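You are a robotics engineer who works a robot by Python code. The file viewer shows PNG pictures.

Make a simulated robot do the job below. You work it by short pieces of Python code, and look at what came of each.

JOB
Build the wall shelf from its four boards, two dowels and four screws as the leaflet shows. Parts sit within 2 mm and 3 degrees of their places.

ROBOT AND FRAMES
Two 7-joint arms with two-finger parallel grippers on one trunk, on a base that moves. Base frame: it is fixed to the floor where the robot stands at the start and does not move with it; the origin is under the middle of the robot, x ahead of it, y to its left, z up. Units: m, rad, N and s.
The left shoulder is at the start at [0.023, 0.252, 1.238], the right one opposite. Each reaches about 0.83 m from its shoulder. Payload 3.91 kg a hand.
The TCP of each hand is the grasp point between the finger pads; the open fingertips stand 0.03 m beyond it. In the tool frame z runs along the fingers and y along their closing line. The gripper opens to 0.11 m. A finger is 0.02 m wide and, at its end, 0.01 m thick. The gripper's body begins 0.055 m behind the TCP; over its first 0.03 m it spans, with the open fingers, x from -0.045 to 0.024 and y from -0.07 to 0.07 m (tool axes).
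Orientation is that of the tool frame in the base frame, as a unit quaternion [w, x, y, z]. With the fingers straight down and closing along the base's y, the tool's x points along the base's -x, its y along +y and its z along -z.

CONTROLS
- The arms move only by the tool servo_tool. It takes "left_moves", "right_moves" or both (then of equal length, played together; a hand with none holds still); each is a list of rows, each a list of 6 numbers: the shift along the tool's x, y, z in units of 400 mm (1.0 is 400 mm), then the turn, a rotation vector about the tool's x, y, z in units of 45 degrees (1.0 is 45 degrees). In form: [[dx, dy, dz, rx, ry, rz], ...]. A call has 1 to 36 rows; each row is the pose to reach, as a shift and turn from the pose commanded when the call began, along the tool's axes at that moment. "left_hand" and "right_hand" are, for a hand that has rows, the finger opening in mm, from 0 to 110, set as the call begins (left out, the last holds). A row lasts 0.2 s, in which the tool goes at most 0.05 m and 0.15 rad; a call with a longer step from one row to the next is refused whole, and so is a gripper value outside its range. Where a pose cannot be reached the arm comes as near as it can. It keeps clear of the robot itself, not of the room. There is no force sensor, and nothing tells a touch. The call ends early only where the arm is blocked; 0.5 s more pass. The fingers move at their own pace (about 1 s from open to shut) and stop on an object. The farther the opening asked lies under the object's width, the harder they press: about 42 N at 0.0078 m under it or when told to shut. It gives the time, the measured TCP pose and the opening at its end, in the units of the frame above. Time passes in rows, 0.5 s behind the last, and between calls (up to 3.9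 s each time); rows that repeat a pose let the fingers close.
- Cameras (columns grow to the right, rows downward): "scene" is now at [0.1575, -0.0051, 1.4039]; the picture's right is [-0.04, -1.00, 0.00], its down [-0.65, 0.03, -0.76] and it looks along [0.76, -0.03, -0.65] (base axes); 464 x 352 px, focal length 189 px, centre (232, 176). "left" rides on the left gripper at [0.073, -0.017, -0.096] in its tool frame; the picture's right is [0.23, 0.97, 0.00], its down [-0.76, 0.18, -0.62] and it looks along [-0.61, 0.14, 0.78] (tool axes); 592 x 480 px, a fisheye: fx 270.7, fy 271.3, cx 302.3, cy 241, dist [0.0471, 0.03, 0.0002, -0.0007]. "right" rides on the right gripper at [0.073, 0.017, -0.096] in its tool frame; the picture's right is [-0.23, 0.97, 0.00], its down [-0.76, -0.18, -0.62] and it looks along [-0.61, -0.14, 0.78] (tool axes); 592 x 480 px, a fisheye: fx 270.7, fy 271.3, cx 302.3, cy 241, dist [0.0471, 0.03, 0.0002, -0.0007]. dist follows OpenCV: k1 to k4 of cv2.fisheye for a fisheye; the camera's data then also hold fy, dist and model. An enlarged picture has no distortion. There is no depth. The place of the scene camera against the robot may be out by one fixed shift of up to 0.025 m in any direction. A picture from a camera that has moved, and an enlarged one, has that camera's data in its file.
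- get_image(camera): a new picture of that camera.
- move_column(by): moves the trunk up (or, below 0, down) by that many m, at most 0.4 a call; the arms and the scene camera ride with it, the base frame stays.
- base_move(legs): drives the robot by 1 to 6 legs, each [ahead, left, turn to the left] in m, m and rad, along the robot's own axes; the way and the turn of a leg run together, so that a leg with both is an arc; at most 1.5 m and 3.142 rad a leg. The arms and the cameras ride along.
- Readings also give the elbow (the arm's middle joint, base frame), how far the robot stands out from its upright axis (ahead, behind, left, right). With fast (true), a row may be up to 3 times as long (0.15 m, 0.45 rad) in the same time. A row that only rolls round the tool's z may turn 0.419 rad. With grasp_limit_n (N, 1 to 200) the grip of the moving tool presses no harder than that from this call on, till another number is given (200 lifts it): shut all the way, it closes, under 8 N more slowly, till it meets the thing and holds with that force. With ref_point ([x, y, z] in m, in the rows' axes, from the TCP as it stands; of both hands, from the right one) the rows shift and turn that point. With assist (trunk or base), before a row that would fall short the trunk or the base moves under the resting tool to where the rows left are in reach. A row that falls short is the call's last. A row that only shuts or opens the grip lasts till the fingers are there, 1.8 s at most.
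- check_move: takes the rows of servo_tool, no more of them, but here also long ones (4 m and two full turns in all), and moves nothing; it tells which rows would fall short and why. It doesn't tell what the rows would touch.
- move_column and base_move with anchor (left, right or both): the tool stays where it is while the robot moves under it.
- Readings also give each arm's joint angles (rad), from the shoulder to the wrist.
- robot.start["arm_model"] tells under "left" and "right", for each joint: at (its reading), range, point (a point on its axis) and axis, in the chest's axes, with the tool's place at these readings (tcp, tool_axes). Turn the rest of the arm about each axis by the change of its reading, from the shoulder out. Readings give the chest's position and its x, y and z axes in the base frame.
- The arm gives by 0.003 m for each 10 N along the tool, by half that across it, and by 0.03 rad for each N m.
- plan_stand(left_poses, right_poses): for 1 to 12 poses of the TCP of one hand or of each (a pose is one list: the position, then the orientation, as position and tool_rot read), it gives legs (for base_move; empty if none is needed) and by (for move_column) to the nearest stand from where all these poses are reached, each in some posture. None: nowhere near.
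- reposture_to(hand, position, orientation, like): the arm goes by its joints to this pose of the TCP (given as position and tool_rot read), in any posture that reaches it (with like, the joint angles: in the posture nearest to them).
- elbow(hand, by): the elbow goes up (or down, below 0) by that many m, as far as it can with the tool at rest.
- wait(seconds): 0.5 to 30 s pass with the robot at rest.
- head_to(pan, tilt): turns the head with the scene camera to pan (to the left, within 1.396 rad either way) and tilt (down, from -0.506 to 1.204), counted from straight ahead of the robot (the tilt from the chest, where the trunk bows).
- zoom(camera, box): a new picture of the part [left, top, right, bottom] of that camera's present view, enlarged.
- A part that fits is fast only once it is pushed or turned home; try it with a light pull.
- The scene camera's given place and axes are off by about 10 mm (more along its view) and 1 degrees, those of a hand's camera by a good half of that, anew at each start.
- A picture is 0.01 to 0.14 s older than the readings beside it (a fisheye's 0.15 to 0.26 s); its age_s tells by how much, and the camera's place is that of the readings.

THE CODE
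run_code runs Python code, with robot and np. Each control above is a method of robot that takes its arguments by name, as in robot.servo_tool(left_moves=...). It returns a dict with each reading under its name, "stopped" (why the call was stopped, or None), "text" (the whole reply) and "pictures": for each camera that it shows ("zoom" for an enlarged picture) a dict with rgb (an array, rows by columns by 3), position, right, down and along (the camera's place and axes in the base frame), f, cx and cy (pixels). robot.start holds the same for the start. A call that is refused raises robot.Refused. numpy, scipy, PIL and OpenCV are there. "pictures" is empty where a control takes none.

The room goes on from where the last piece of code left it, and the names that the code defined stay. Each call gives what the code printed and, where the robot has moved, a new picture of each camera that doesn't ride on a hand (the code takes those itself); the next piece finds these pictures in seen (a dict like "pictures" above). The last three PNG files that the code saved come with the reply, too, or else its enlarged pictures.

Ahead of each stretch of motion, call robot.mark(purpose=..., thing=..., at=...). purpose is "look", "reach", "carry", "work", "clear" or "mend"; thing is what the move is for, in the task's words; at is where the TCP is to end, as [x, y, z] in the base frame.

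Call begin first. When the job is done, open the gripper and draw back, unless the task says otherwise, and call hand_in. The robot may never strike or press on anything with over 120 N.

Request:
begin()

```text
The code runs in /workdir/runs/start0.
clock: 0.0
left_position: [0.4074, 0.2163, 1.0341]
left_tool_rot: [0.0, 0.0, 1.0, 0.001]
left_width: 0.11
left_joint angles: [1.59, 0.862, -1.372, 2.039, 1.473, -1.669, 1.161]
left_elbow: [0.2578, 0.4852, 1.1937]
right_position: [0.3211, -0.1745, 1.0217]
right_tool_rot: [-0.001, 0.0, 1.0, 0.0]
right_width: 0.1102
right_joint angles: [1.354, 0.785, -1.182, 2.327, -1.754, 1.827, -1.682]
right_elbow: [0.2557, -0.468, 1.1401]
trunk travel left (down, up): [-0.491, 0.023]
robot x, y, heading: [0.0011, -0.0004, 0.001]
stands out: [0.456, 0.28, 0.554, 0.541]
chest position: [0.0033, 0.0002, 1.2429]
chest axes: [[0.9752, 0.0, -0.2215], [0.0, 1.0, 0.0], [0.2215, 0.0, 0.9752]]
head pan, tilt: [-0.044, 0.703]
at 0 s; pictures: scene
```

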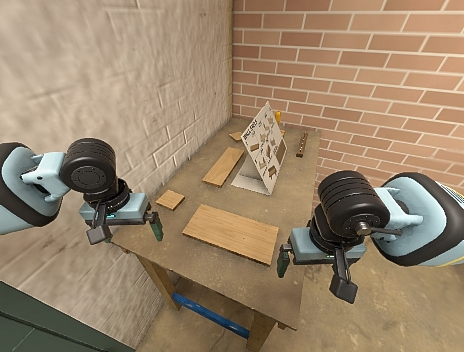

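```python
print(robot.start.keys())
print(robot.start['arm_model'])
print({k:v for k,v in robot.start['pictures']['scene'].items() if k!='rgb'})
r=robot.zoom(camera='scene',box=[140,80,330,280])
r=robot.zoom(camera='scene',box=[230,95,310,200])
print(r['text'])
print(r['pictures']['zoom']['rgb'].shape)
```

```text
dict_keys(['stopped', 'text', 'clock', 'left_position', 'left_tool_rot', 'left_width', 'left_joint angles', 'left_elbow', 'right_position', 'right_tool_rot', 'right_width', 'right_joint angles', 'right_elbow', 'trunk travel left (down, up)', 'robot x, y, heading', 'stands out', 'chest position', 'chest axes', 'head pan, tilt', 'pictures', 'arm_model'])
{'left': {'at': [1.59052, 0.86149, -1.37165, 2.03942, 1.47271, -1.66923, 1.16082], 'range': [[-1.15192, 2.96706], [-0.40143, 2.56563], [-2.56563, 2.56563], [0.03491, 2.51327], [-2.86234, 2.86234], [-2.00713, 2.00713], [-3.00197, 3.00197]], 'point': [[0.02, 0.182, 0.0], [0.02, 0.252, 0.0], [0.085, 0.3278, 0.0013], [0.2589, 0.4854, 0.0106], [0.3223, 0.4074, 0.0319], [0.3988, 0.2168, 0.0703], [0.4109, 0.2168, 0.0167]], 'axis': [[0.0, -1.0, 0.0], [-0.0196, 0.0, 0.9998], [-0.6512, -0.7588, -0.0128], [0.1694, -0.1289, -0.9771], [-0.366, 0.9123, -0.1838], [-0.8941, -0.3994, -0.2025], [-0.2209, 0.0, 0.9753]], 'slides': [False, False, False, False, False, False, False], 'tcp': [0.4408, 0.2168, -0.115], 'tool_axes': [[-0.9753, -0.0009, -0.2209], [-0.0008, 1.0, -0.0002], [0.2209, 0.0, -0.9753]]}, 'right': {'at': [1.35385, 0.7854, -1.18176, 2.3274, -1.75318, 1.82753, -1.68337], 'range': [[-1.15192, 2.96706], [-0.40143, 2.56563], [-2.56563, 2.56563], [0.03491, 2.51327], [-2.86234, 2.86234], [-2.00713, 2.00713], [-3.00197, 3.00197]], 'point': [[0.02, -0.182, 0.0], [0.02, -0.252, 0.0], [0.0889, -0.3226, -0.0152], [0.2714, -0.4677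, -0.0438], [0.3062, -0.3752, -0.0157], [0.3167, -0.1744, 0.041], [0.3289, -0.1744, -0.0126]], 'axis': [[0.0, -1.0, 0.0], [-0.2153, 0.0, -0.9766], [0.6905, -0.7071, -0.1522], [-0.0627, -0.2682, 0.9613], [0.05, 0.9612, 0.2714], [-0.9689, 0.1126, -0.2205], [0.2218, -0.0003, -0.9751]], 'slides': [False, False, False, False, False, False, False], 'tcp': [0.3588, -0.1744, -0.1443], 'tool_axes': [[-0.9751, 0.0003, -0.2218], [0.0004, 1.0, -0.0003], [0.2218, -0.0003, -0.9751]]}}
{'position': array([ 0.1575, -0.0051,  1.4039]), 'right': array([-0.0439, -0.999 ,  0.    ]), 'down': array([-0.6456,  0.0284, -0.7631]), 'along': array([ 0.7624, -0.0335, -0.6462]), 'f': 189.1, 'cx': 232.0, 'cy': 176.0, 'age_s': 0.079}
3.35 times; it has an f, cx and cy of its own
(352, 464, 3)
at 0 s; pictures: 002_zoom.png, 003_zoom.png
```

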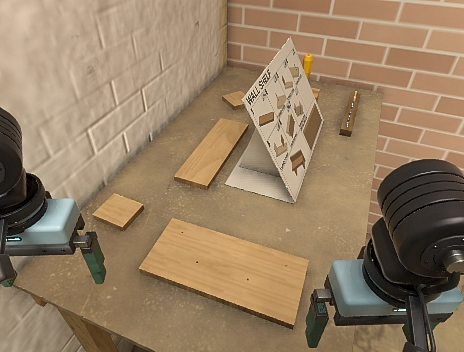

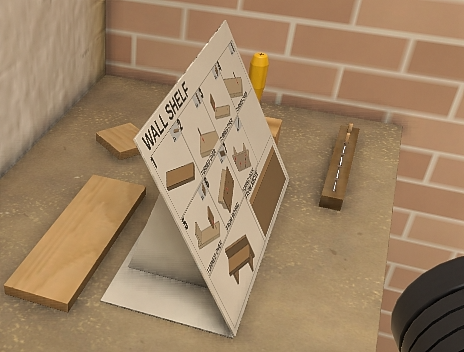

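```python
from PIL import Image
def up(rgb,name,s=2):
    im=Image.fromarray(rgb); im=im.resize((int(im.width*s),int(im.height*s)),Image.LANCZOS); im.save(name)
def zm(cam,box,name,s=2):
    r=robot.zoom(camera=cam,box=box); p=r['pictures']['zoom']; up(p['rgb'],name,s); return p
a=zm('scene',[232,98,300,150],'a.png')
b=zm('scene',[232,138,300,190],'b.png')
c=zm('scene',[260,105,330,165],'c.png')
print({k:v for k,v in a.items() if k!='rgb'})
```

```text
{'position': array([ 0.1575, -0.0051,  1.4039]), 'right': array([-0.0439, -0.999 ,  0.    ]), 'down': array([-0.6456,  0.0284, -0.7631]), 'along': array([ 0.7624, -0.0335, -0.6462]), 'f': 1279.7, 'cx': 1.8, 'cy': 528.0, 'age_s': 0.079}
at 0 s; pictures: a.png, b.png, c.png
```

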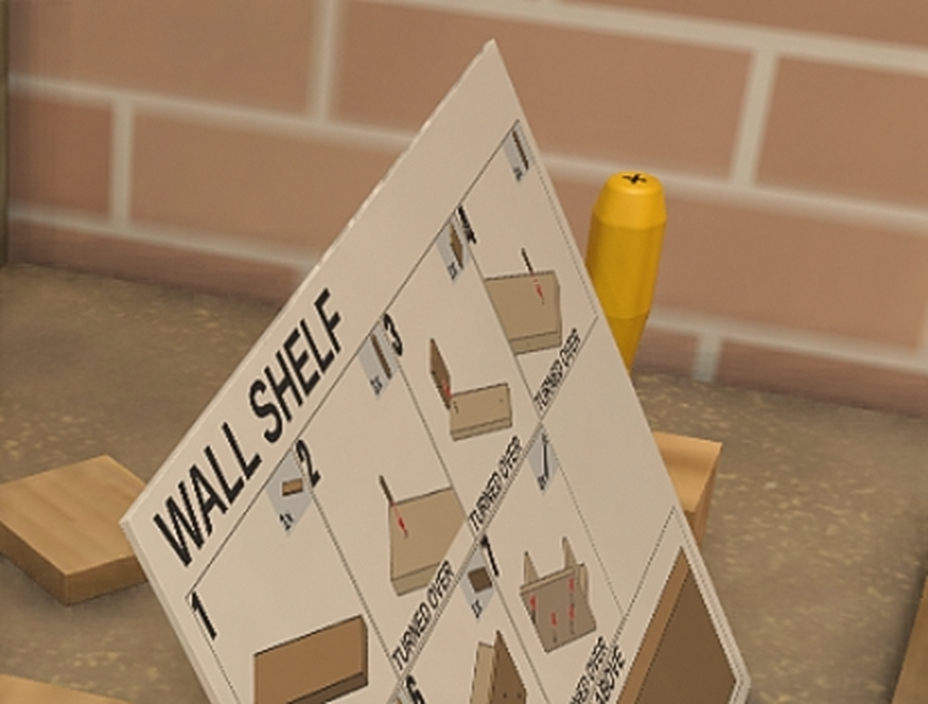

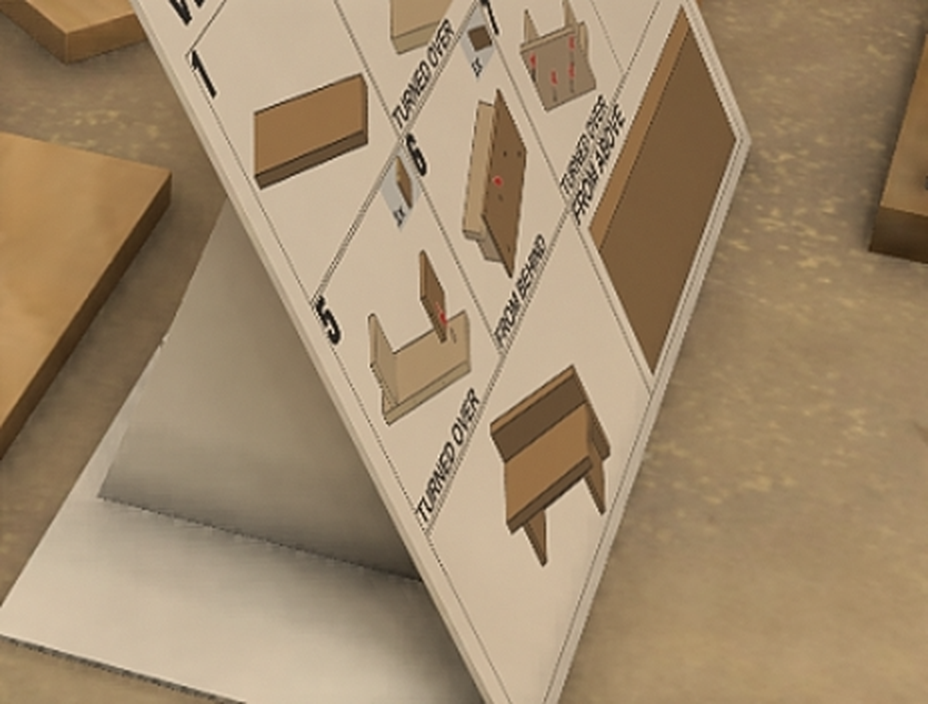

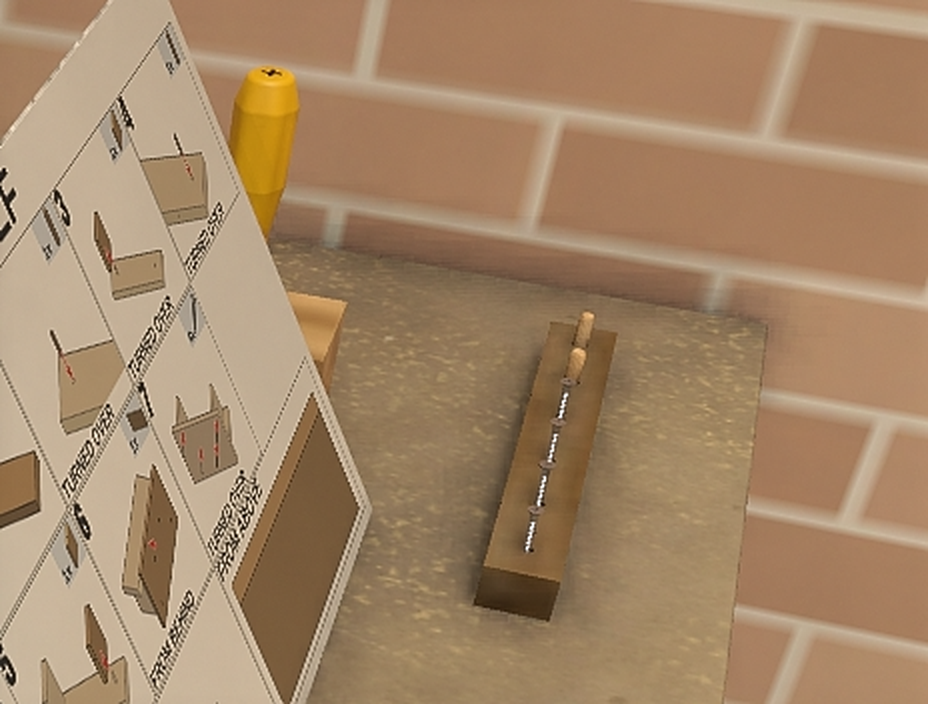

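```python
L=robot.get_image(camera='left')['pictures']['left']; R=robot.get_image(camera='right')['pictures']['right']
up(L['rgb'],'a.png',1.6); up(R['rgb'],'b.png',1.6)
S0=robot.get_image(camera='scene')['pictures']['scene']; up(S0['rgb'],'c.png',2.5)
for p in (L,R): print({k:v for k,v in p.items() if k!='rgb'})
```

```text
{'position': array([0.3343, 0.2005, 1.1299]), 'right': array([-2.269e-01,  9.739e-01, -8.000e-04]), 'down': array([0.7618, 0.178 , 0.6229]), 'along': array([ 0.6067,  0.1407, -0.7823]), 'f': 270.7, 'cx': 302.3, 'cy': 241.0, 'fy': 271.3, 'dist': array([ 0.0471,  0.03  ,  0.0002, -0.0007]), 'model': 'fisheye', 'age_s': 0.199}
{'position': array([ 0.2498, -0.1575,  1.1175]), 'right': array([2.266e-01, 9.740e-01, 4.000e-04]), 'down': array([ 0.7605, -0.1772,  0.6246]), 'along': array([ 0.6084, -0.1414, -0.7809]), 'f': 270.7, 'cx': 302.3, 'cy': 241.0, 'fy': 271.3, 'dist': array([ 0.0471,  0.03  ,  0.0002, -0.0007]), 'model': 'fisheye', 'age_s': 0.231}
at 0 s; pictures: a.png, b.png, c.png
```

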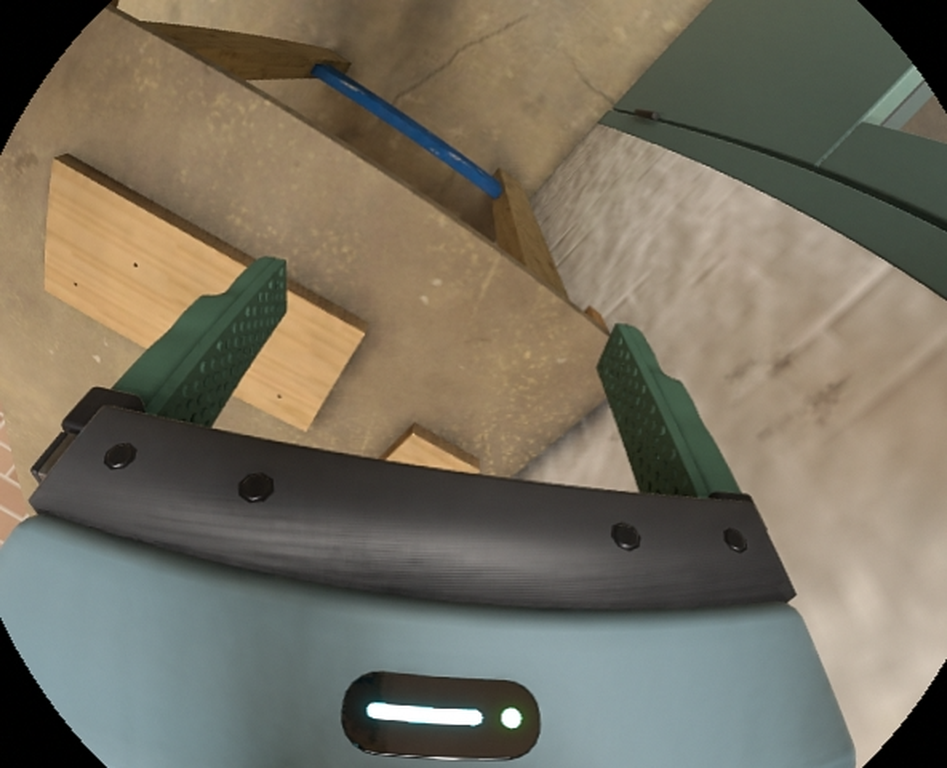

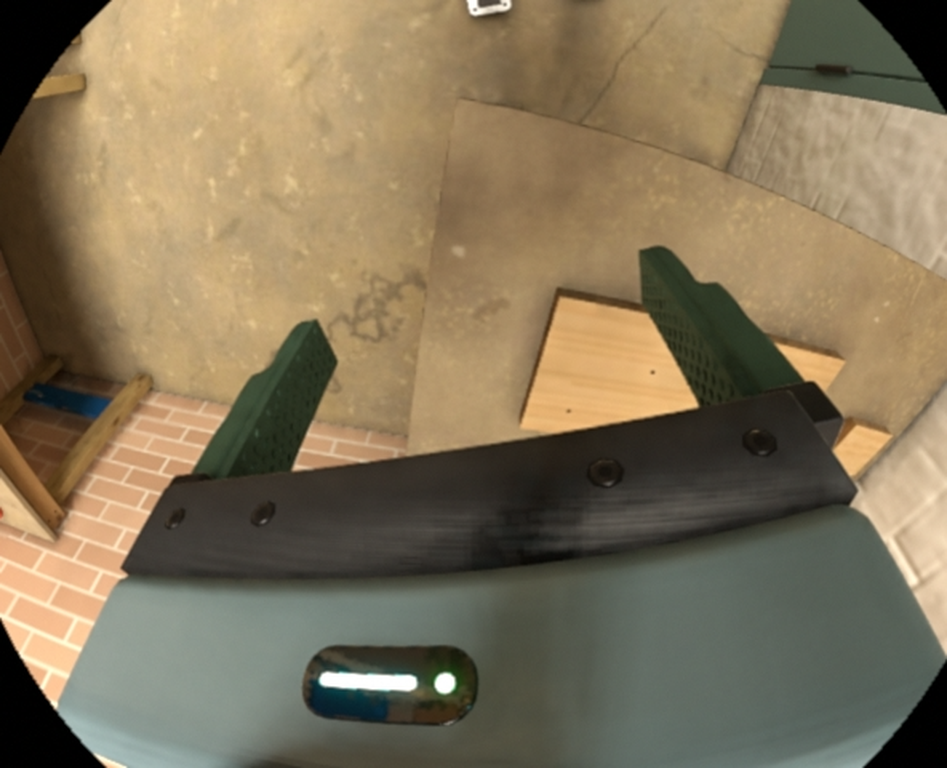

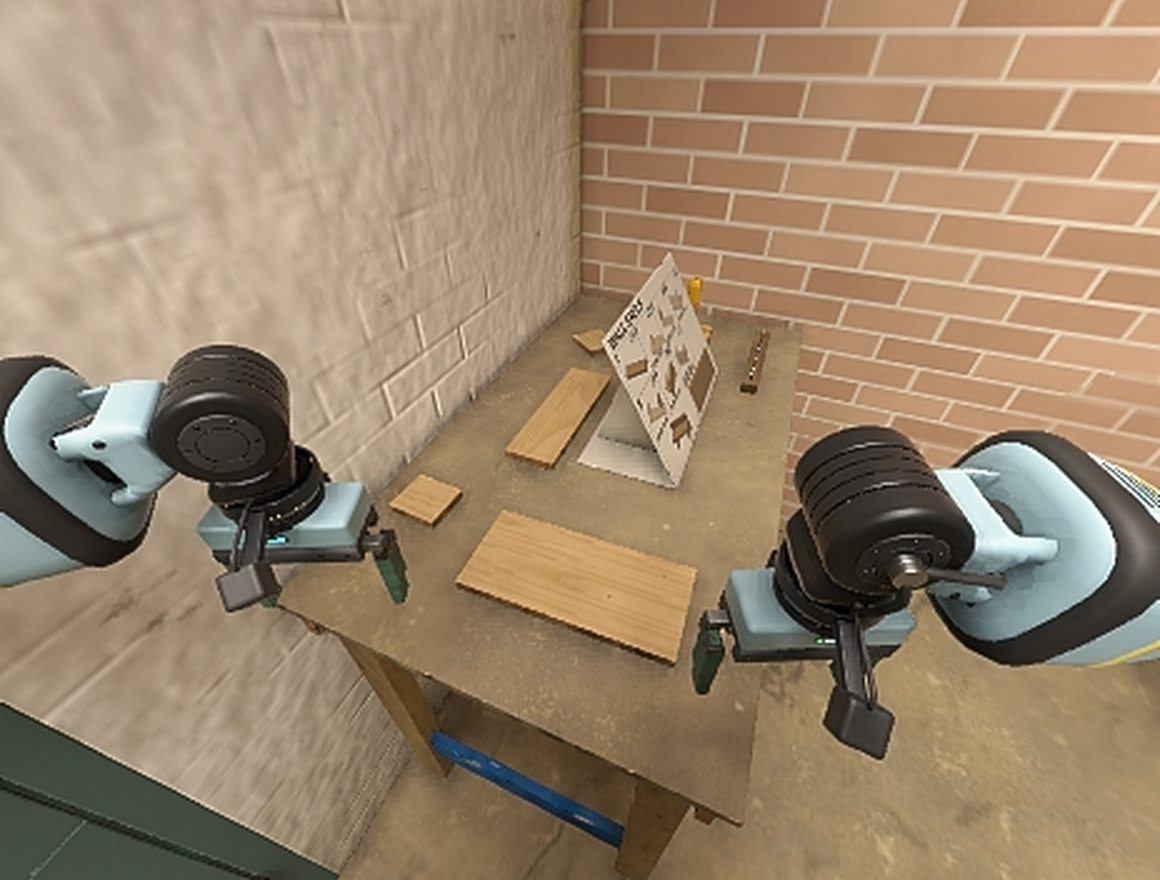

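```python
import cv2
from scipy.spatial.transform import Rotation as Rot
from scipy.optimize import least_squares
np.set_printoptions(precision=4,suppress=True,linewidth=160)
def ray(p,u,v):
    x=(u-p['cx'])/p['f']; y=(v-p['cy'])/p.get('fy',p['f'])
    if p.get('model')=='fisheye':
        k=p['dist']; td=np.hypot(x,y); t=td
        for i in range(30):
            f=t*(1+k[0]*t**2+k[1]*t**4+k[2]*t**6+k[3]*t**8)-td
            df=1+3*k[0]*t**2+5*k[1]*t**4+7*k[2]*t**6+9*k[3]*t**8
            t-=f/df
        s=np.sin(t)/max(td,1e-9); d=np.array([x*s,y*s,np.cos(t)])
    else: d=np.array([x,y,1.])
    w=d[0]*np.array(p['right'])+d[1]*np.array(p['down'])+d[2]*np.array(p['along'])
    return np.array(p['position'],float),w/np.linalg.norm(w)
def proj(p,X):
    X=np.asarray(X,float); d=X-np.array(p['position'])
    x,y,z=d@np.array(p['right']),d@np.array(p['down']),d@np.array(p['along'])
    if p.get('model')=='fisheye':
        k=p['dist']; r=np.hypot(x,y); t=np.arctan2(r,z)
        td=t*(1+k[0]*t**2+k[1]*t**4+k[2]*t**6+k[3]*t**8)
        return np.stack([p['cx']+p['f']*td*x/r,p['cy']+p['fy']*td*y/r],-1)
    return np.stack([p['cx']+p['f']*x/z,p['cy']+p.get('fy',p['f'])*y/z],-1)
def onz(p,u,v,z):
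    o,d=ray(p,u,v); return o+d*(z-o[2])/d[2]
def tri(obs):
    A=np.zeros((3,3));b=np.zeros(3); rs=[]
    for p,u,v in obs:
        o,d=ray(p,u,v); M=np.eye(3)-np.outer(d,d); A+=M;b+=M@o; rs.append((o,M))
    X=np.linalg.solve(A,b); return X,[round(float(np.linalg.norm(M@(X-o))),4) for o,M in rs]
print(tri([(S0,296,330),(R,287.5,61.5)]))
print(tri([(S0,674/2.5,657/2.5),(R,558/1.6,294/1.6),(L,55/1.6,157/1.6)]))
print(tri([(S0,456/2.5,581/2.5),(R,845/1.6,360/1.6),(L,365/1.6,332/1.6)]))
print(tri([(S0,696/2.5,569/2.5),(R,521/1.6,427/1.6),(L,44/1.6,289/1.6)]))
print(tri([(S0,505/2.5,511/2.5),(L,307/1.6,430/1.6)]))
a=zm('scene',[175,195,285,275],'a.png')
b=zm('scene',[145,170,215,220],'b.png')
c=zm('scene',[190,120,260,195],'c.png')
```

```text
(array([ 0.2585, -0.172 ,  0.8062]), [0.0044, 0.0044])
(array([ 0.4122, -0.1341,  0.8315]), [0.0082, 0.01, 0.0033])
(array([0.5311, 0.1485, 0.8322]), [0.0057, 0.0071, 0.0022])
(array([ 0.5375, -0.1871,  0.834 ]), [0.0037, 0.0087, 0.006])
(array([0.6641, 0.0922, 0.8303]), [0.0003, 0.0003])
at 0 s; pictures: a.png, b.png, c.png
```

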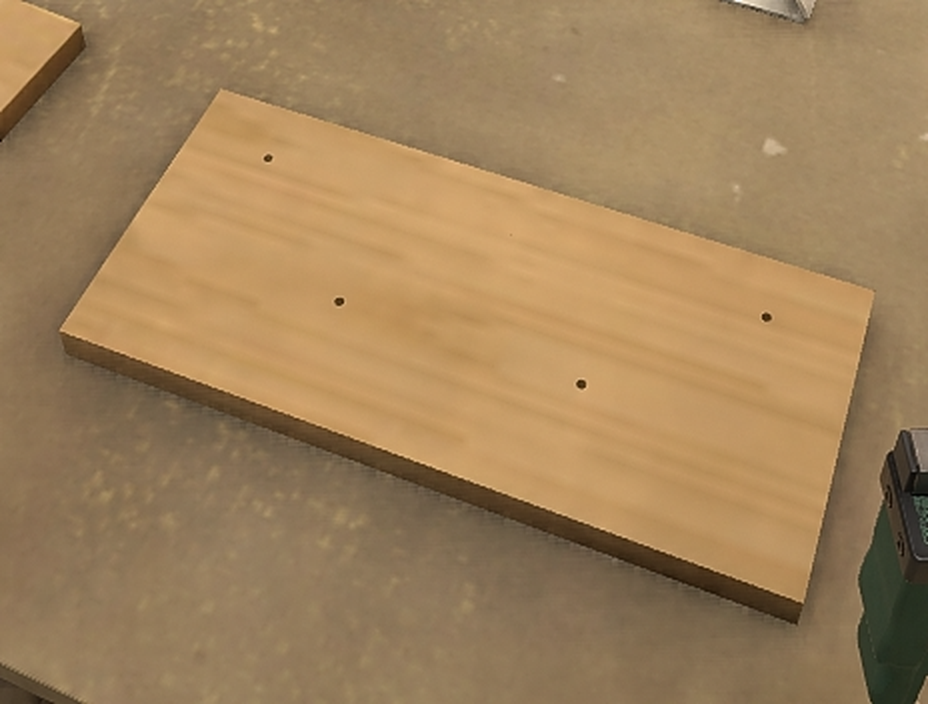

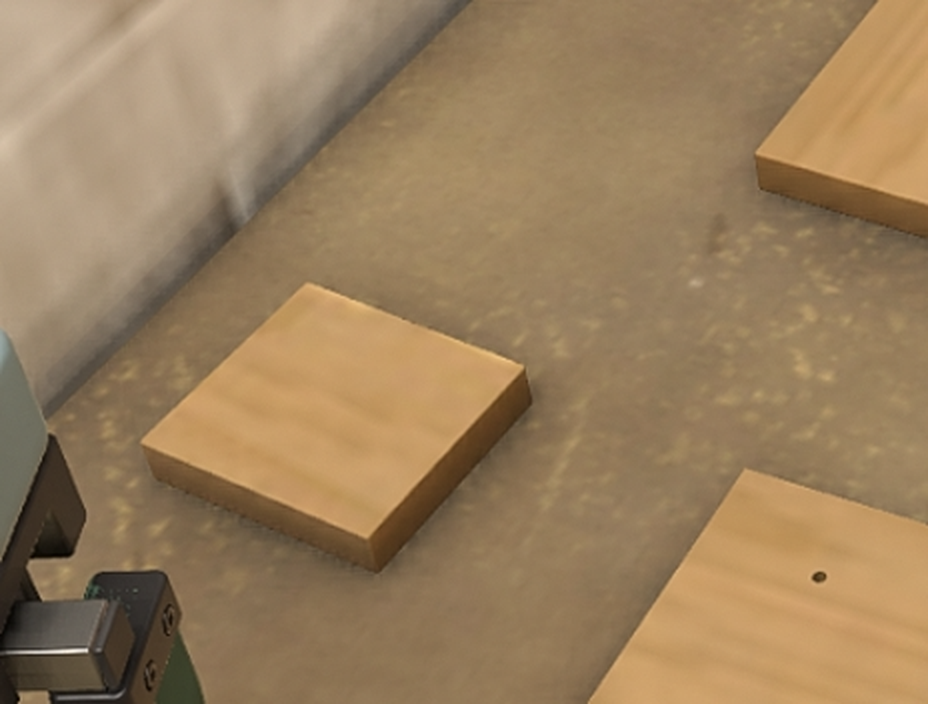

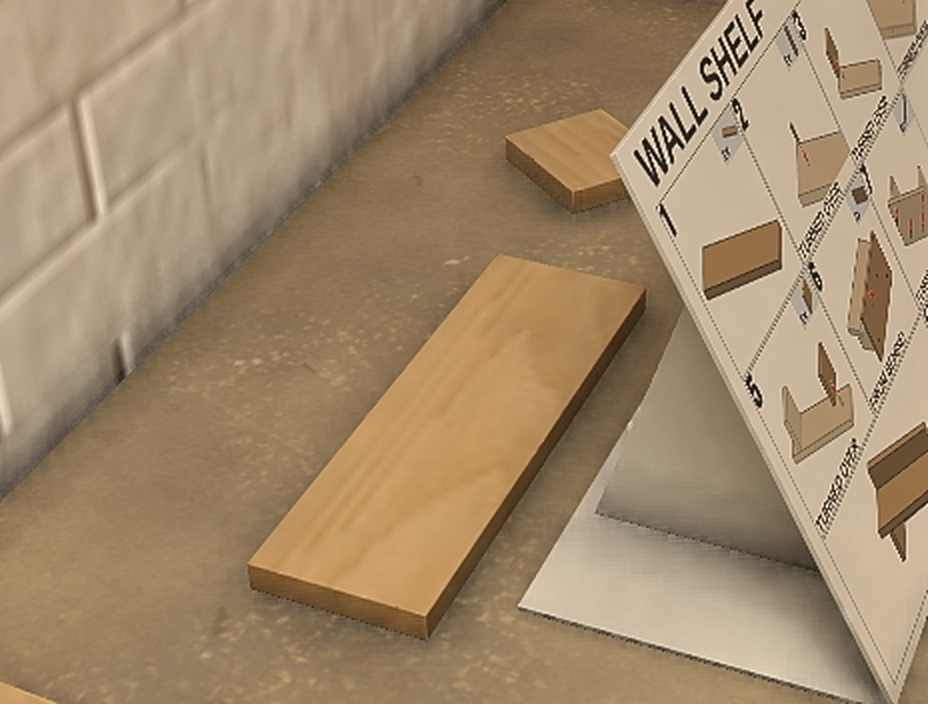

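```python
zt=0.812
for n,(u,v) in dict(near_right=(296,330),far_right=(320.5,130),far_left=(232,117),left_edge=(151,199),near_edge=(112,242),leaf1=(231,185),leaf2=(270.5,195.5),leaf3=(287.5,148.5),rack1=(299,157),rack2=(305,134),sdblock=(284,133)).items():
    print(n,onz(S0,u,v,zt))
for n,p,pts in [('shelf',c,[(248,565),(427,616),(646,286),(498,254)]),('br2',c,[(505,137),(574,192),(603,110)]),('br1',b,[(141,444),(370,539),(524,366),(308,283)]),('back',a,[(60,331),(801,604),(875,291),(221,89),(268,158),(339,301),(581,384),(766,317)])]:
    P=np.array([onz(p,u/2,v/2,zt+0.018) for u,v in pts]); print(n,P, np.linalg.norm(np.diff(P,axis=0),axis=1))
# mosaic of leaflet
def mosaic(cam,pfun,W,H,boxes):
    out=np.zeros((H,W,3),np.float32); wt=np.zeros((H,W),np.float32)
    X=pfun(*np.meshgrid(np.arange(W),np.arange(H)))
    for bx in boxes:
        p=robot.zoom(camera=cam,box=bx)['pictures']['zoom']
        uv=proj(p,X).astype(np.float32)
        h,w=p['rgb'].shape[:2]
        m=np.clip(np.minimum(np.minimum(uv[...,0],w-1-uv[...,0]),np.minimum(uv[...,1],h-1-uv[...,1])),0,20)
        im=cv2.remap(p['rgb'],uv[...,0]-.5,uv[...,1]-.5,cv2.INTER_CUBIC).astype(np.float32)
        out+=im*m[...,None]; wt+=m
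    return (out/np.maximum(wt,1e-6)[...,None]).clip(0,255).astype(np.uint8)
Hm=cv2.getPerspectiveTransform(np.float32([[0,0],[1200,0],[1200,1000],[0,1000]]),np.float32([[240.8,136.2],[268.2,100.8],[287.5,148.3],[270.6,195.5]]))
def pf(i,j):
    q=np.stack([i,j,np.ones_like(i)],-1)@Hm.T; u=q[...,0]/q[...,2]; v=q[...,1]/q[...,2]
    return S0['position']+S0['along']+((u-232)/189.1)[...,None]*S0['right']+((v-176)/189.1)[...,None]*S0['down']
M=mosaic('scene',pf,1200,1000,[[232,96,296,146],[232,125,296,175],[232,150,296,200]])
Image.fromarray(M).save('a.png')
```

```text
near_right [ 0.2611 -0.1678  0.812 ]
far_right [ 1.3127 -0.6579  0.812 ]
far_left [ 1.5554 -0.0665  0.812 ]
left_edge [0.7203 0.3136 0.812 ]
near_edge [0.5239 0.3908 0.812 ]
leaf1 [ 0.7922 -0.0284  0.812 ]
leaf2 [ 0.7184 -0.1961  0.812 ]
leaf3 [ 1.0902 -0.371   0.812 ]
rack1 [ 1.0011 -0.4107  0.812 ]
rack2 [ 1.2611 -0.5334  0.812 ]
sdblock [ 1.2809 -0.3991  0.812 ]
shelf [[ 0.8109  0.1037  0.83  ]
 [ 0.7708  0.0165  0.83  ]
 [ 1.0521 -0.1137  0.83  ]
 [ 1.0919 -0.0267  0.83  ]] [0.096  0.31   0.0956]
br2 [[ 1.2408 -0.036   0.83  ]
 [ 1.1651 -0.0778  0.83  ]
 [ 1.2768 -0.105   0.83  ]] [0.0866 0.115 ]
br1 [[0.6861 0.2807 0.83  ]
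 [0.6455 0.2037 0.83  ]
 [0.7139 0.1689 0.83  ]
 [0.7545 0.2447 0.83  ]] [0.087  0.0768 0.0861]
back [[ 0.5388  0.1515  0.83  ]
 [ 0.4145 -0.1311  0.83  ]
 [ 0.5432 -0.1881  0.83  ]
 [ 0.6678  0.0958  0.83  ]
 [ 0.6253  0.0712  0.83  ]
 [ 0.5482  0.0371  0.83  ]
 [ 0.5053 -0.0605  0.83  ]
 [ 0.5327 -0.14    0.83  ]] [0.3088 0.1407 0.3101 0.0491 0.0843 0.1066 0.0841]
at 0 s; pictures: a.png
```

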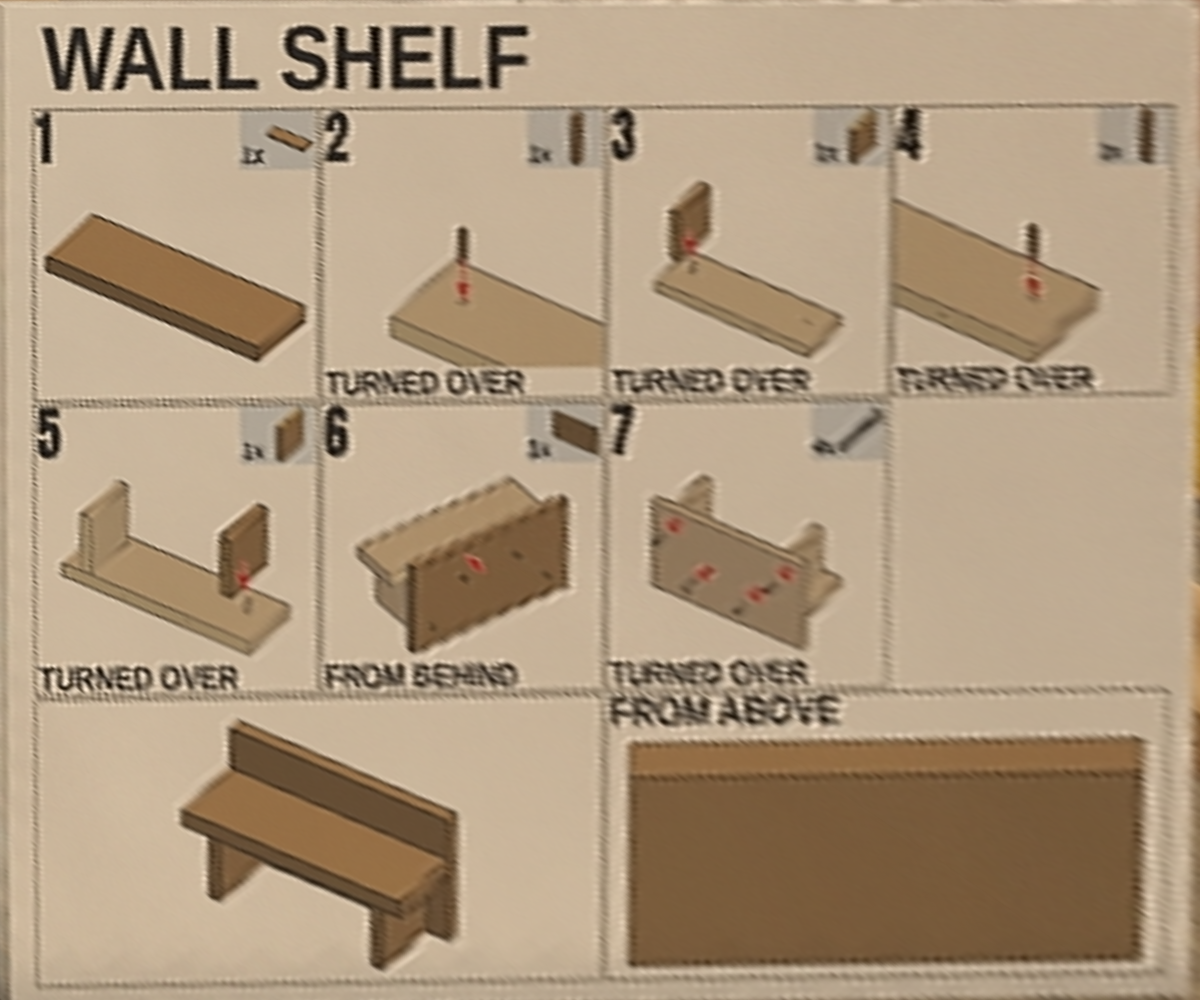

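```python
import time
robot.mark(purpose='look',thing='floor in front of the bench',at=[0.3211,-0.1745,1.0217])
r=robot.head_to(pan=-1.0,tilt=1.05)
print(r['text'])
S1=robot.get_image(camera='scene')['pictures']['scene']; up(S1['rgb'],'a.png',2.5)
print({k:v for k,v in S1.items() if k!='rgb'})
for P in ([0.93,-0.005,0.84],[0.82,0.045,0.84],[0.70,0.224,0.84]):
    print(P,robot.plan_stand(left_poses=[P+[0,0,1,0]])['text'])
```

```text
clock: 1.6
left_position: [0.4074, 0.2163, 1.034]
left_tool_rot: [0.0, 0.0, 1.0, 0.001]
left_width: 0.11
left_joint angles: [1.59, 0.862, -1.372, 2.039, 1.473, -1.669, 1.161]
left_elbow: [0.2578, 0.4852, 1.1937]
right_position: [0.3212, -0.1745, 1.0217]
right_tool_rot: [-0.001, 0.0, 1.0, 0.0]
right_width: 0.1102
right_joint angles: [1.354, 0.785, -1.182, 2.327, -1.754, 1.827, -1.682]
right_elbow: [0.2557, -0.468, 1.1401]
trunk travel left (down, up): [-0.491, 0.023]
robot x, y, heading: [0.0011, -0.0004, 0.001]
stands out: [0.456, 0.28, 0.554, 0.541]
chest position: [0.0033, 0.0002, 1.2429]
chest axes: [[0.9752, 0.0, -0.2215], [0.0, 1.0, 0.0], [0.2215, 0.0, 0.9752]]
head pan, tilt: [-1.002, 1.052]
{'position': array([ 0.0887, -0.0726,  1.3683]), 'right': array([-0.8421, -0.5393,  0.    ]), 'down': array([-0.4683,  0.7312, -0.496 ]), 'along': array([ 0.2675, -0.4177, -0.8683]), 'f': 189.1, 'cx': 232.0, 'cy': 176.0, 'age_s': 0.084}
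[0.93, -0.005, 0.84] legs: [[0.525, -0.45, 0.0]]
by: 0.0
[0.82, 0.045, 0.84] legs: [[0.075, 0.075, 0.0], [0.0, 0.0, -1.047]]
by: -0.1
[0.7, 0.224, 0.84] legs: [[0.075, 0.075, 0.0], [0.0, 0.0, -0.262]]
by: -0.1
at 2 s; pictures: scene, a.png
```

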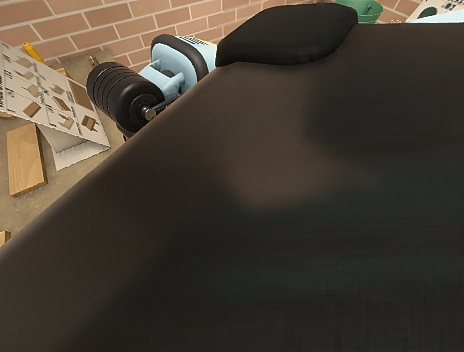

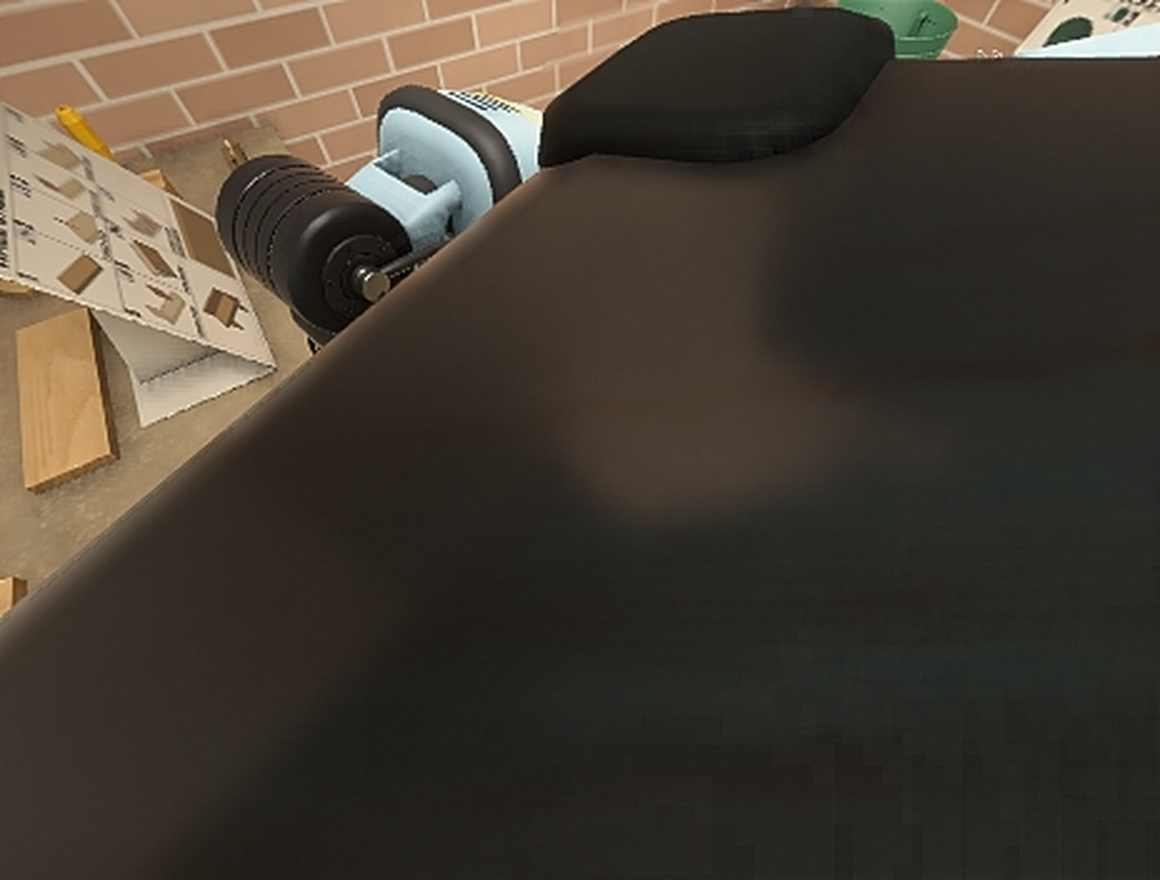

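```python
O=np.array([0.261,-0.168,0]); ang=np.radians(-25); U=np.array([np.cos(ang),np.sin(ang),0]); V=np.array([-np.sin(ang),np.cos(ang),0]); Z=np.array([0,0,1.])
def toB(P): P=np.asarray(P)-O; return np.stack([P@U,P@V,P@Z],-1)
def frB(u,v,z): return O+u*U+v*V+z*Z
for n,(u,v) in dict(leg1=(150,380),leg2=(60,358),leg3=(85,85),wall=(405,440),wall2=(200,395),white=(490,8),door=(765,85)).items():
    print(n,toB(onz(R,u/1.6,v/1.6,0)))
r=robot.head_to(pan=-0.9,tilt=0.5)
S2=robot.get_image(camera='scene')['pictures']['scene']; up(S2['rgb'],'a.png',2.5)
```

```text
leg1 [ 1.1007 -1.0896  0.    ]
leg2 [ 1.0799 -1.569   0.    ]
leg3 [ 0.0539 -1.0987  0.    ]
wall [ 1.1741 -0.0444  0.    ]
wall2 [ 1.1285 -0.8633  0.    ]
white [-0.19   -0.0175  0.    ]
door [-0.2339  0.684   0.    ]
at 3 s; pictures: scene, a.png
```

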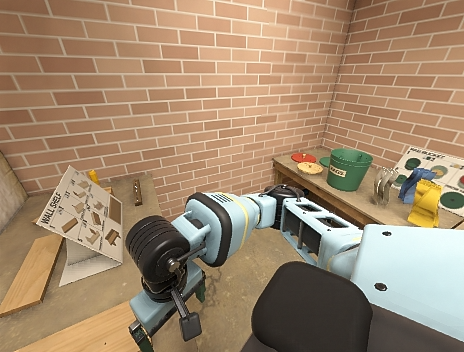

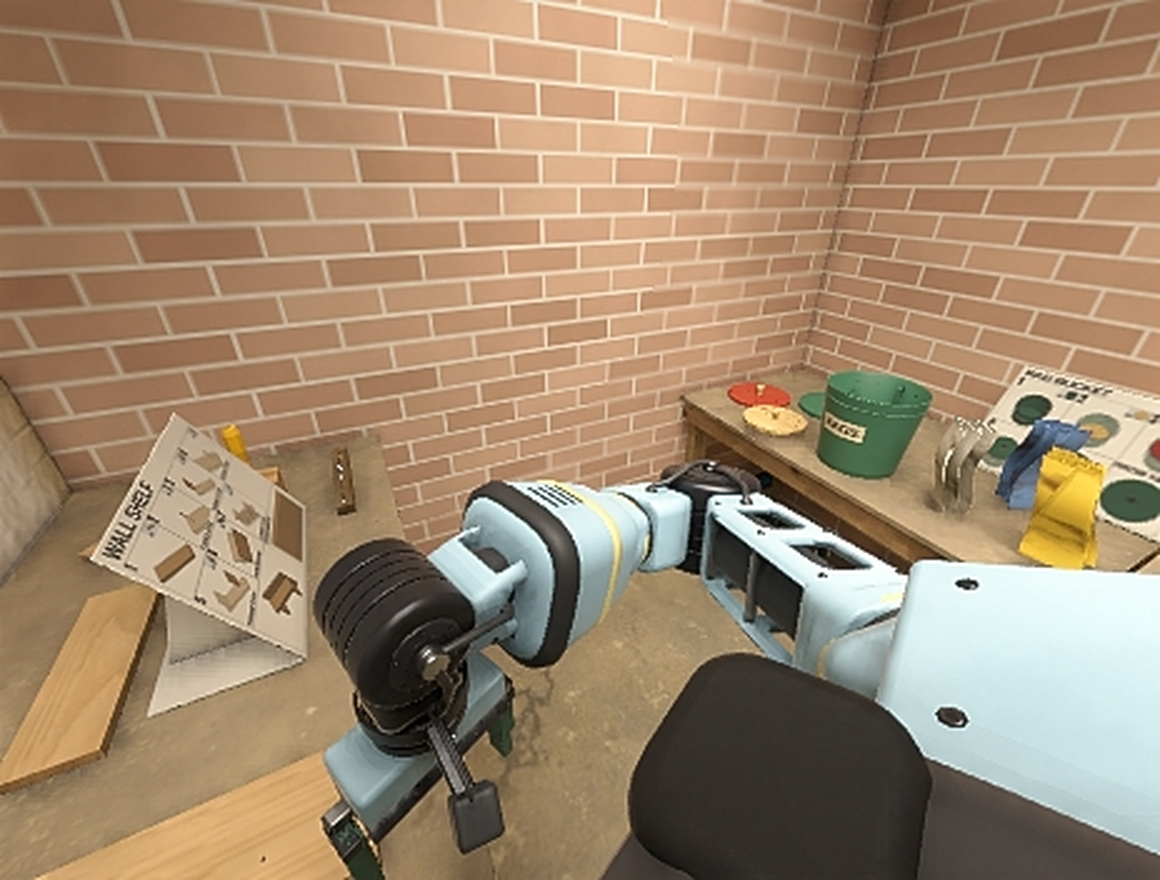

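```python
a=zm('right',[180,0,480,120],'a.png')
b=zm('left',[100,0,400,160],'b.png')
for u,v in [(300,0),(200,0),(400,0),(100,10),(500,10)]:
    print(onz(R,u,v,0),onz(R,u,v,0.3),onz(L,u,v,0),onz(L,u,v,0.3))
print('leaflet top near',toB(tri([(S0,240.8,136.2),(S2,91/2.5,558/2.5)])[0]), 'top far',toB(tri([(S0,268.2,100.8),(S2,173/2.5,413/2.5)])[0]))
print('bench leg',toB(onz(L,240/1.6,75/1.6,0.5)),toB(onz(L,345/1.6,55/1.6,0.)),toB(onz(L,530/1.6,205/1.6,0.)))
```

```text
[ 0.0589 -0.1211  0.    ] [ 0.1101 -0.1309  0.3   ] [0.1425 0.1464 0.    ] [0.1934 0.1608 0.3   ]
[-0.0499 -0.4679  0.    ] [ 0.0306 -0.3846  0.3   ] [ 0.1987 -0.217   0.    ] [ 0.2347 -0.1062  0.3   ]
[0.1164 0.2365 0.    ] [0.1522 0.1307 0.3   ] [0.0351 0.4965 0.    ] [0.1145 0.4179 0.3   ]
[-0.1931 -0.8725  0.    ] [-0.0742 -0.6806  0.3   ] [ 0.2495 -0.6488  0.    ] [ 0.272  -0.4233  0.3   ]
[0.1685 0.6583 0.    ] [0.1903 0.4393 0.3   ] [-0.1059  0.9021  0.    ] [0.011  0.7159 0.3   ]
leaflet top near [0.4958 0.3374 1.0287] top far [0.925  0.3325 1.0392]
bench leg [0.0827 0.071  0.5   ] [0.0408 0.0518 0.    ] [0.072  0.6438 0.    ]
at 3 s; pictures: a.png, b.png
```

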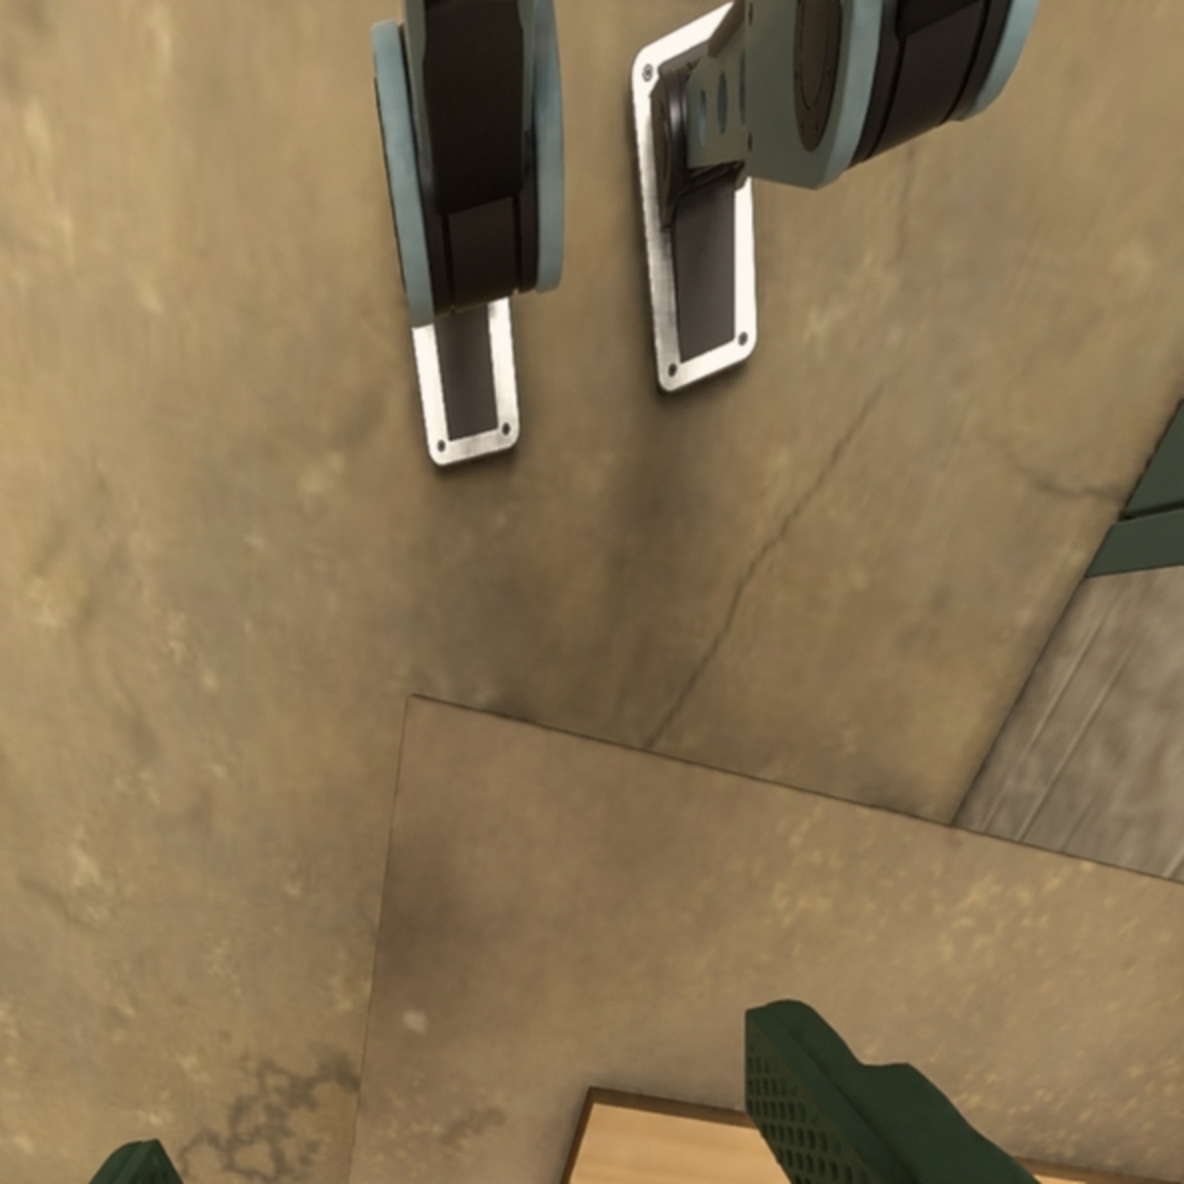

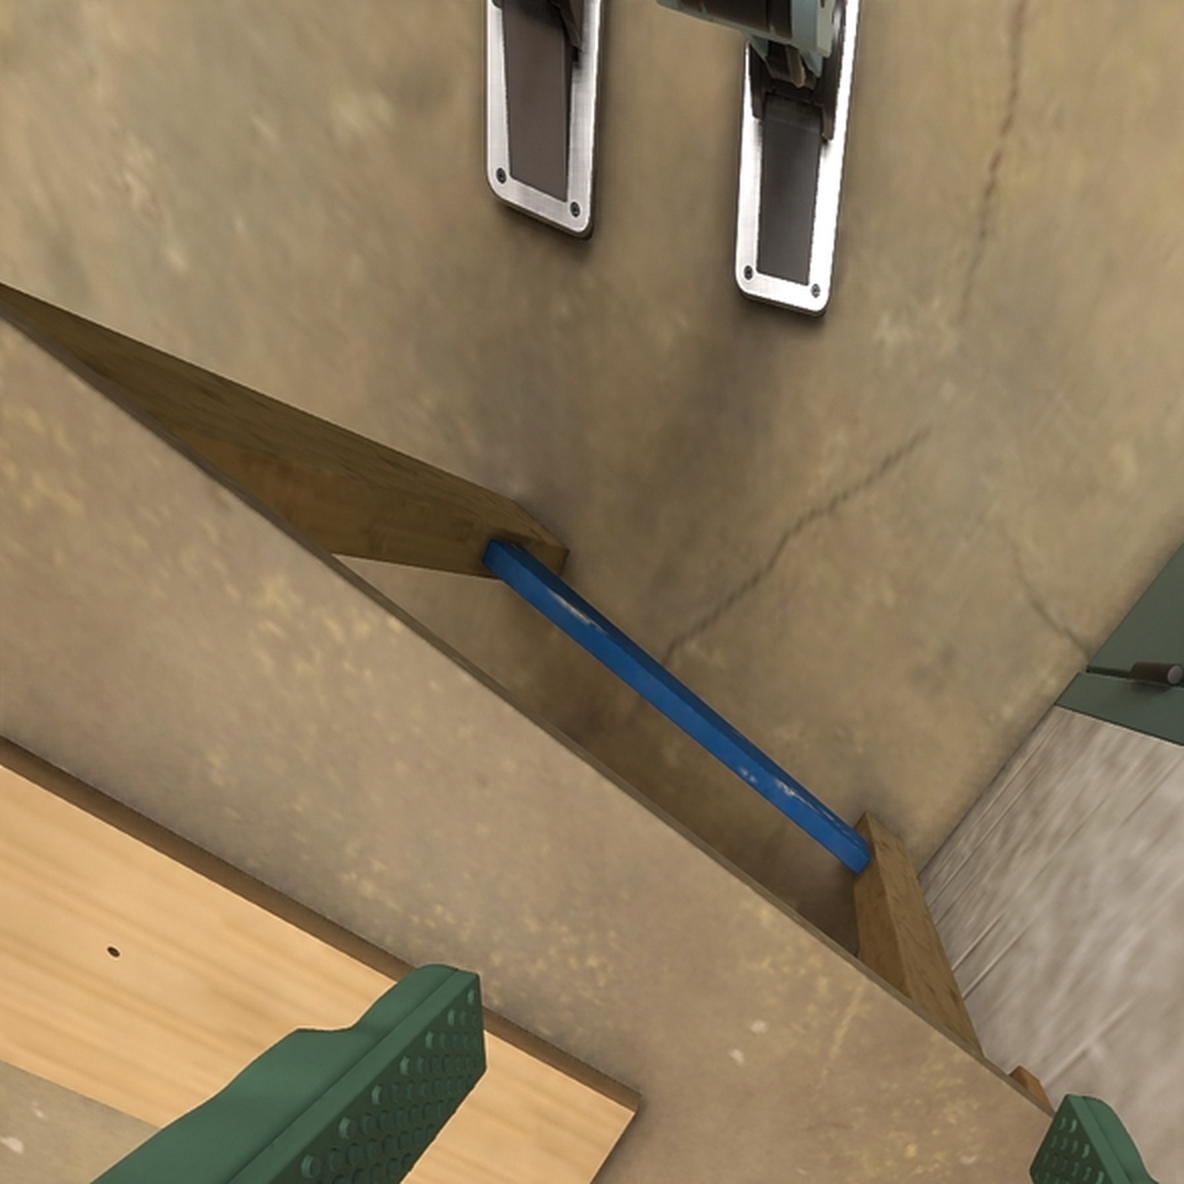

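```python
AM=robot.start['arm_model']
def q2R(q): return Rot.from_quat([q[1],q[2],q[3],q[0]]).as_matrix()
def R2q(Rm):
    x,y,z,w=Rot.from_matrix(Rm).as_quat(); return [float(w),float(x),float(y),float(z)]
def TT(p,Rm):
    T=np.eye(4);T[:3,:3]=Rm;T[:3,3]=p;return T
def orth(M):
    u,_,vt=np.linalg.svd(M); return u@vt
inv=np.linalg.inv
def rv(v): return Rot.from_rotvec(v).as_matrix()
def unit(v): v=np.asarray(v,float); return v/np.linalg.norm(v)
def fk(h,q):
    m=AM[h]; T=np.eye(4); pts=[];axs=[]
    for i in range(7):
        a=unit(m['axis'][i]); p=np.array(m['point'][i])
        pts.append(T[:3,:3]@p+T[:3,3]); axs.append(T[:3,:3]@a)
        Ri=rv(a*(q[i]-m['at'][i])); T=T@TT(p-Ri@p,Ri)
    Tt=T@TT(m['tcp'],orth(np.array(m['tool_axes']).T))
    return Tt,np.array(pts),np.array(axs)
ST=dict(robot.start)
def upd(r):
    for k,v in r.items():
        if k not in('pictures',): ST[k]=v
    return r
upd(r)
def chestT(s=None):
    s=s or ST; return TT(s['chest position'],orth(np.array(s['chest axes']).T))
def tcp(h,s=None):
    s=s or ST; return TT(s[h+'_position'],q2R(s[h+'_tool_rot']))
for h in('left','right'):
    T,p,a=fk(h,ST[h+'_joint angles']); print(chestT()@T-tcp(h)); print(np.linalg.norm(np.diff(p,axis=0),axis=1))
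print(ST['left_position'],ST['left_tool_rot'],type(ST['left_position']))
def zat(cam,p,X,half,name=None,s=2):
    u,v=proj(p,X); r=robot.zoom(camera=cam,box=[float(u-half),float(v-half*(0.76 if cam=='scene' else 1)),float(u+half),float(v+half*(0.76 if cam=='scene' else 1))]); q=r['pictures']['zoom']
    if name: up(q['rgb'],name,s)
    return q
a=zat('left',L,[0.5053,-0.0605,0.83],40,'a.png',1.5)
b=zat('right',R,[0.5053,-0.0605,0.83],40,'b.png',1.5)
c=zat('scene',S2,frB(0.55,0.4,0.82),45,'c.png',2)
```

```text
[[ 0.     -0.0019 -0.0016  0.0002]
 [-0.0019  0.     -0.002   0.0009]
 [ 0.0016 -0.002  -0.     -0.0012]
 [ 0.      0.      0.      0.    ]]
[0.07   0.0999 0.2349 0.1027 0.2089 0.0549]
[[ 0.      0.0018  0.003   0.0002]
 [ 0.0018 -0.      0.0001  0.0006]
 [-0.003   0.0001 -0.      0.001 ]
 [ 0.      0.      0.      0.    ]]
[0.07   0.0998 0.2349 0.1027 0.2089 0.055 ]
[0.4074, 0.2163, 1.034] [0.0, 0.0, 1.0, 0.001] <class 'list'>
at 3 s; pictures: a.png, b.png, c.png
```

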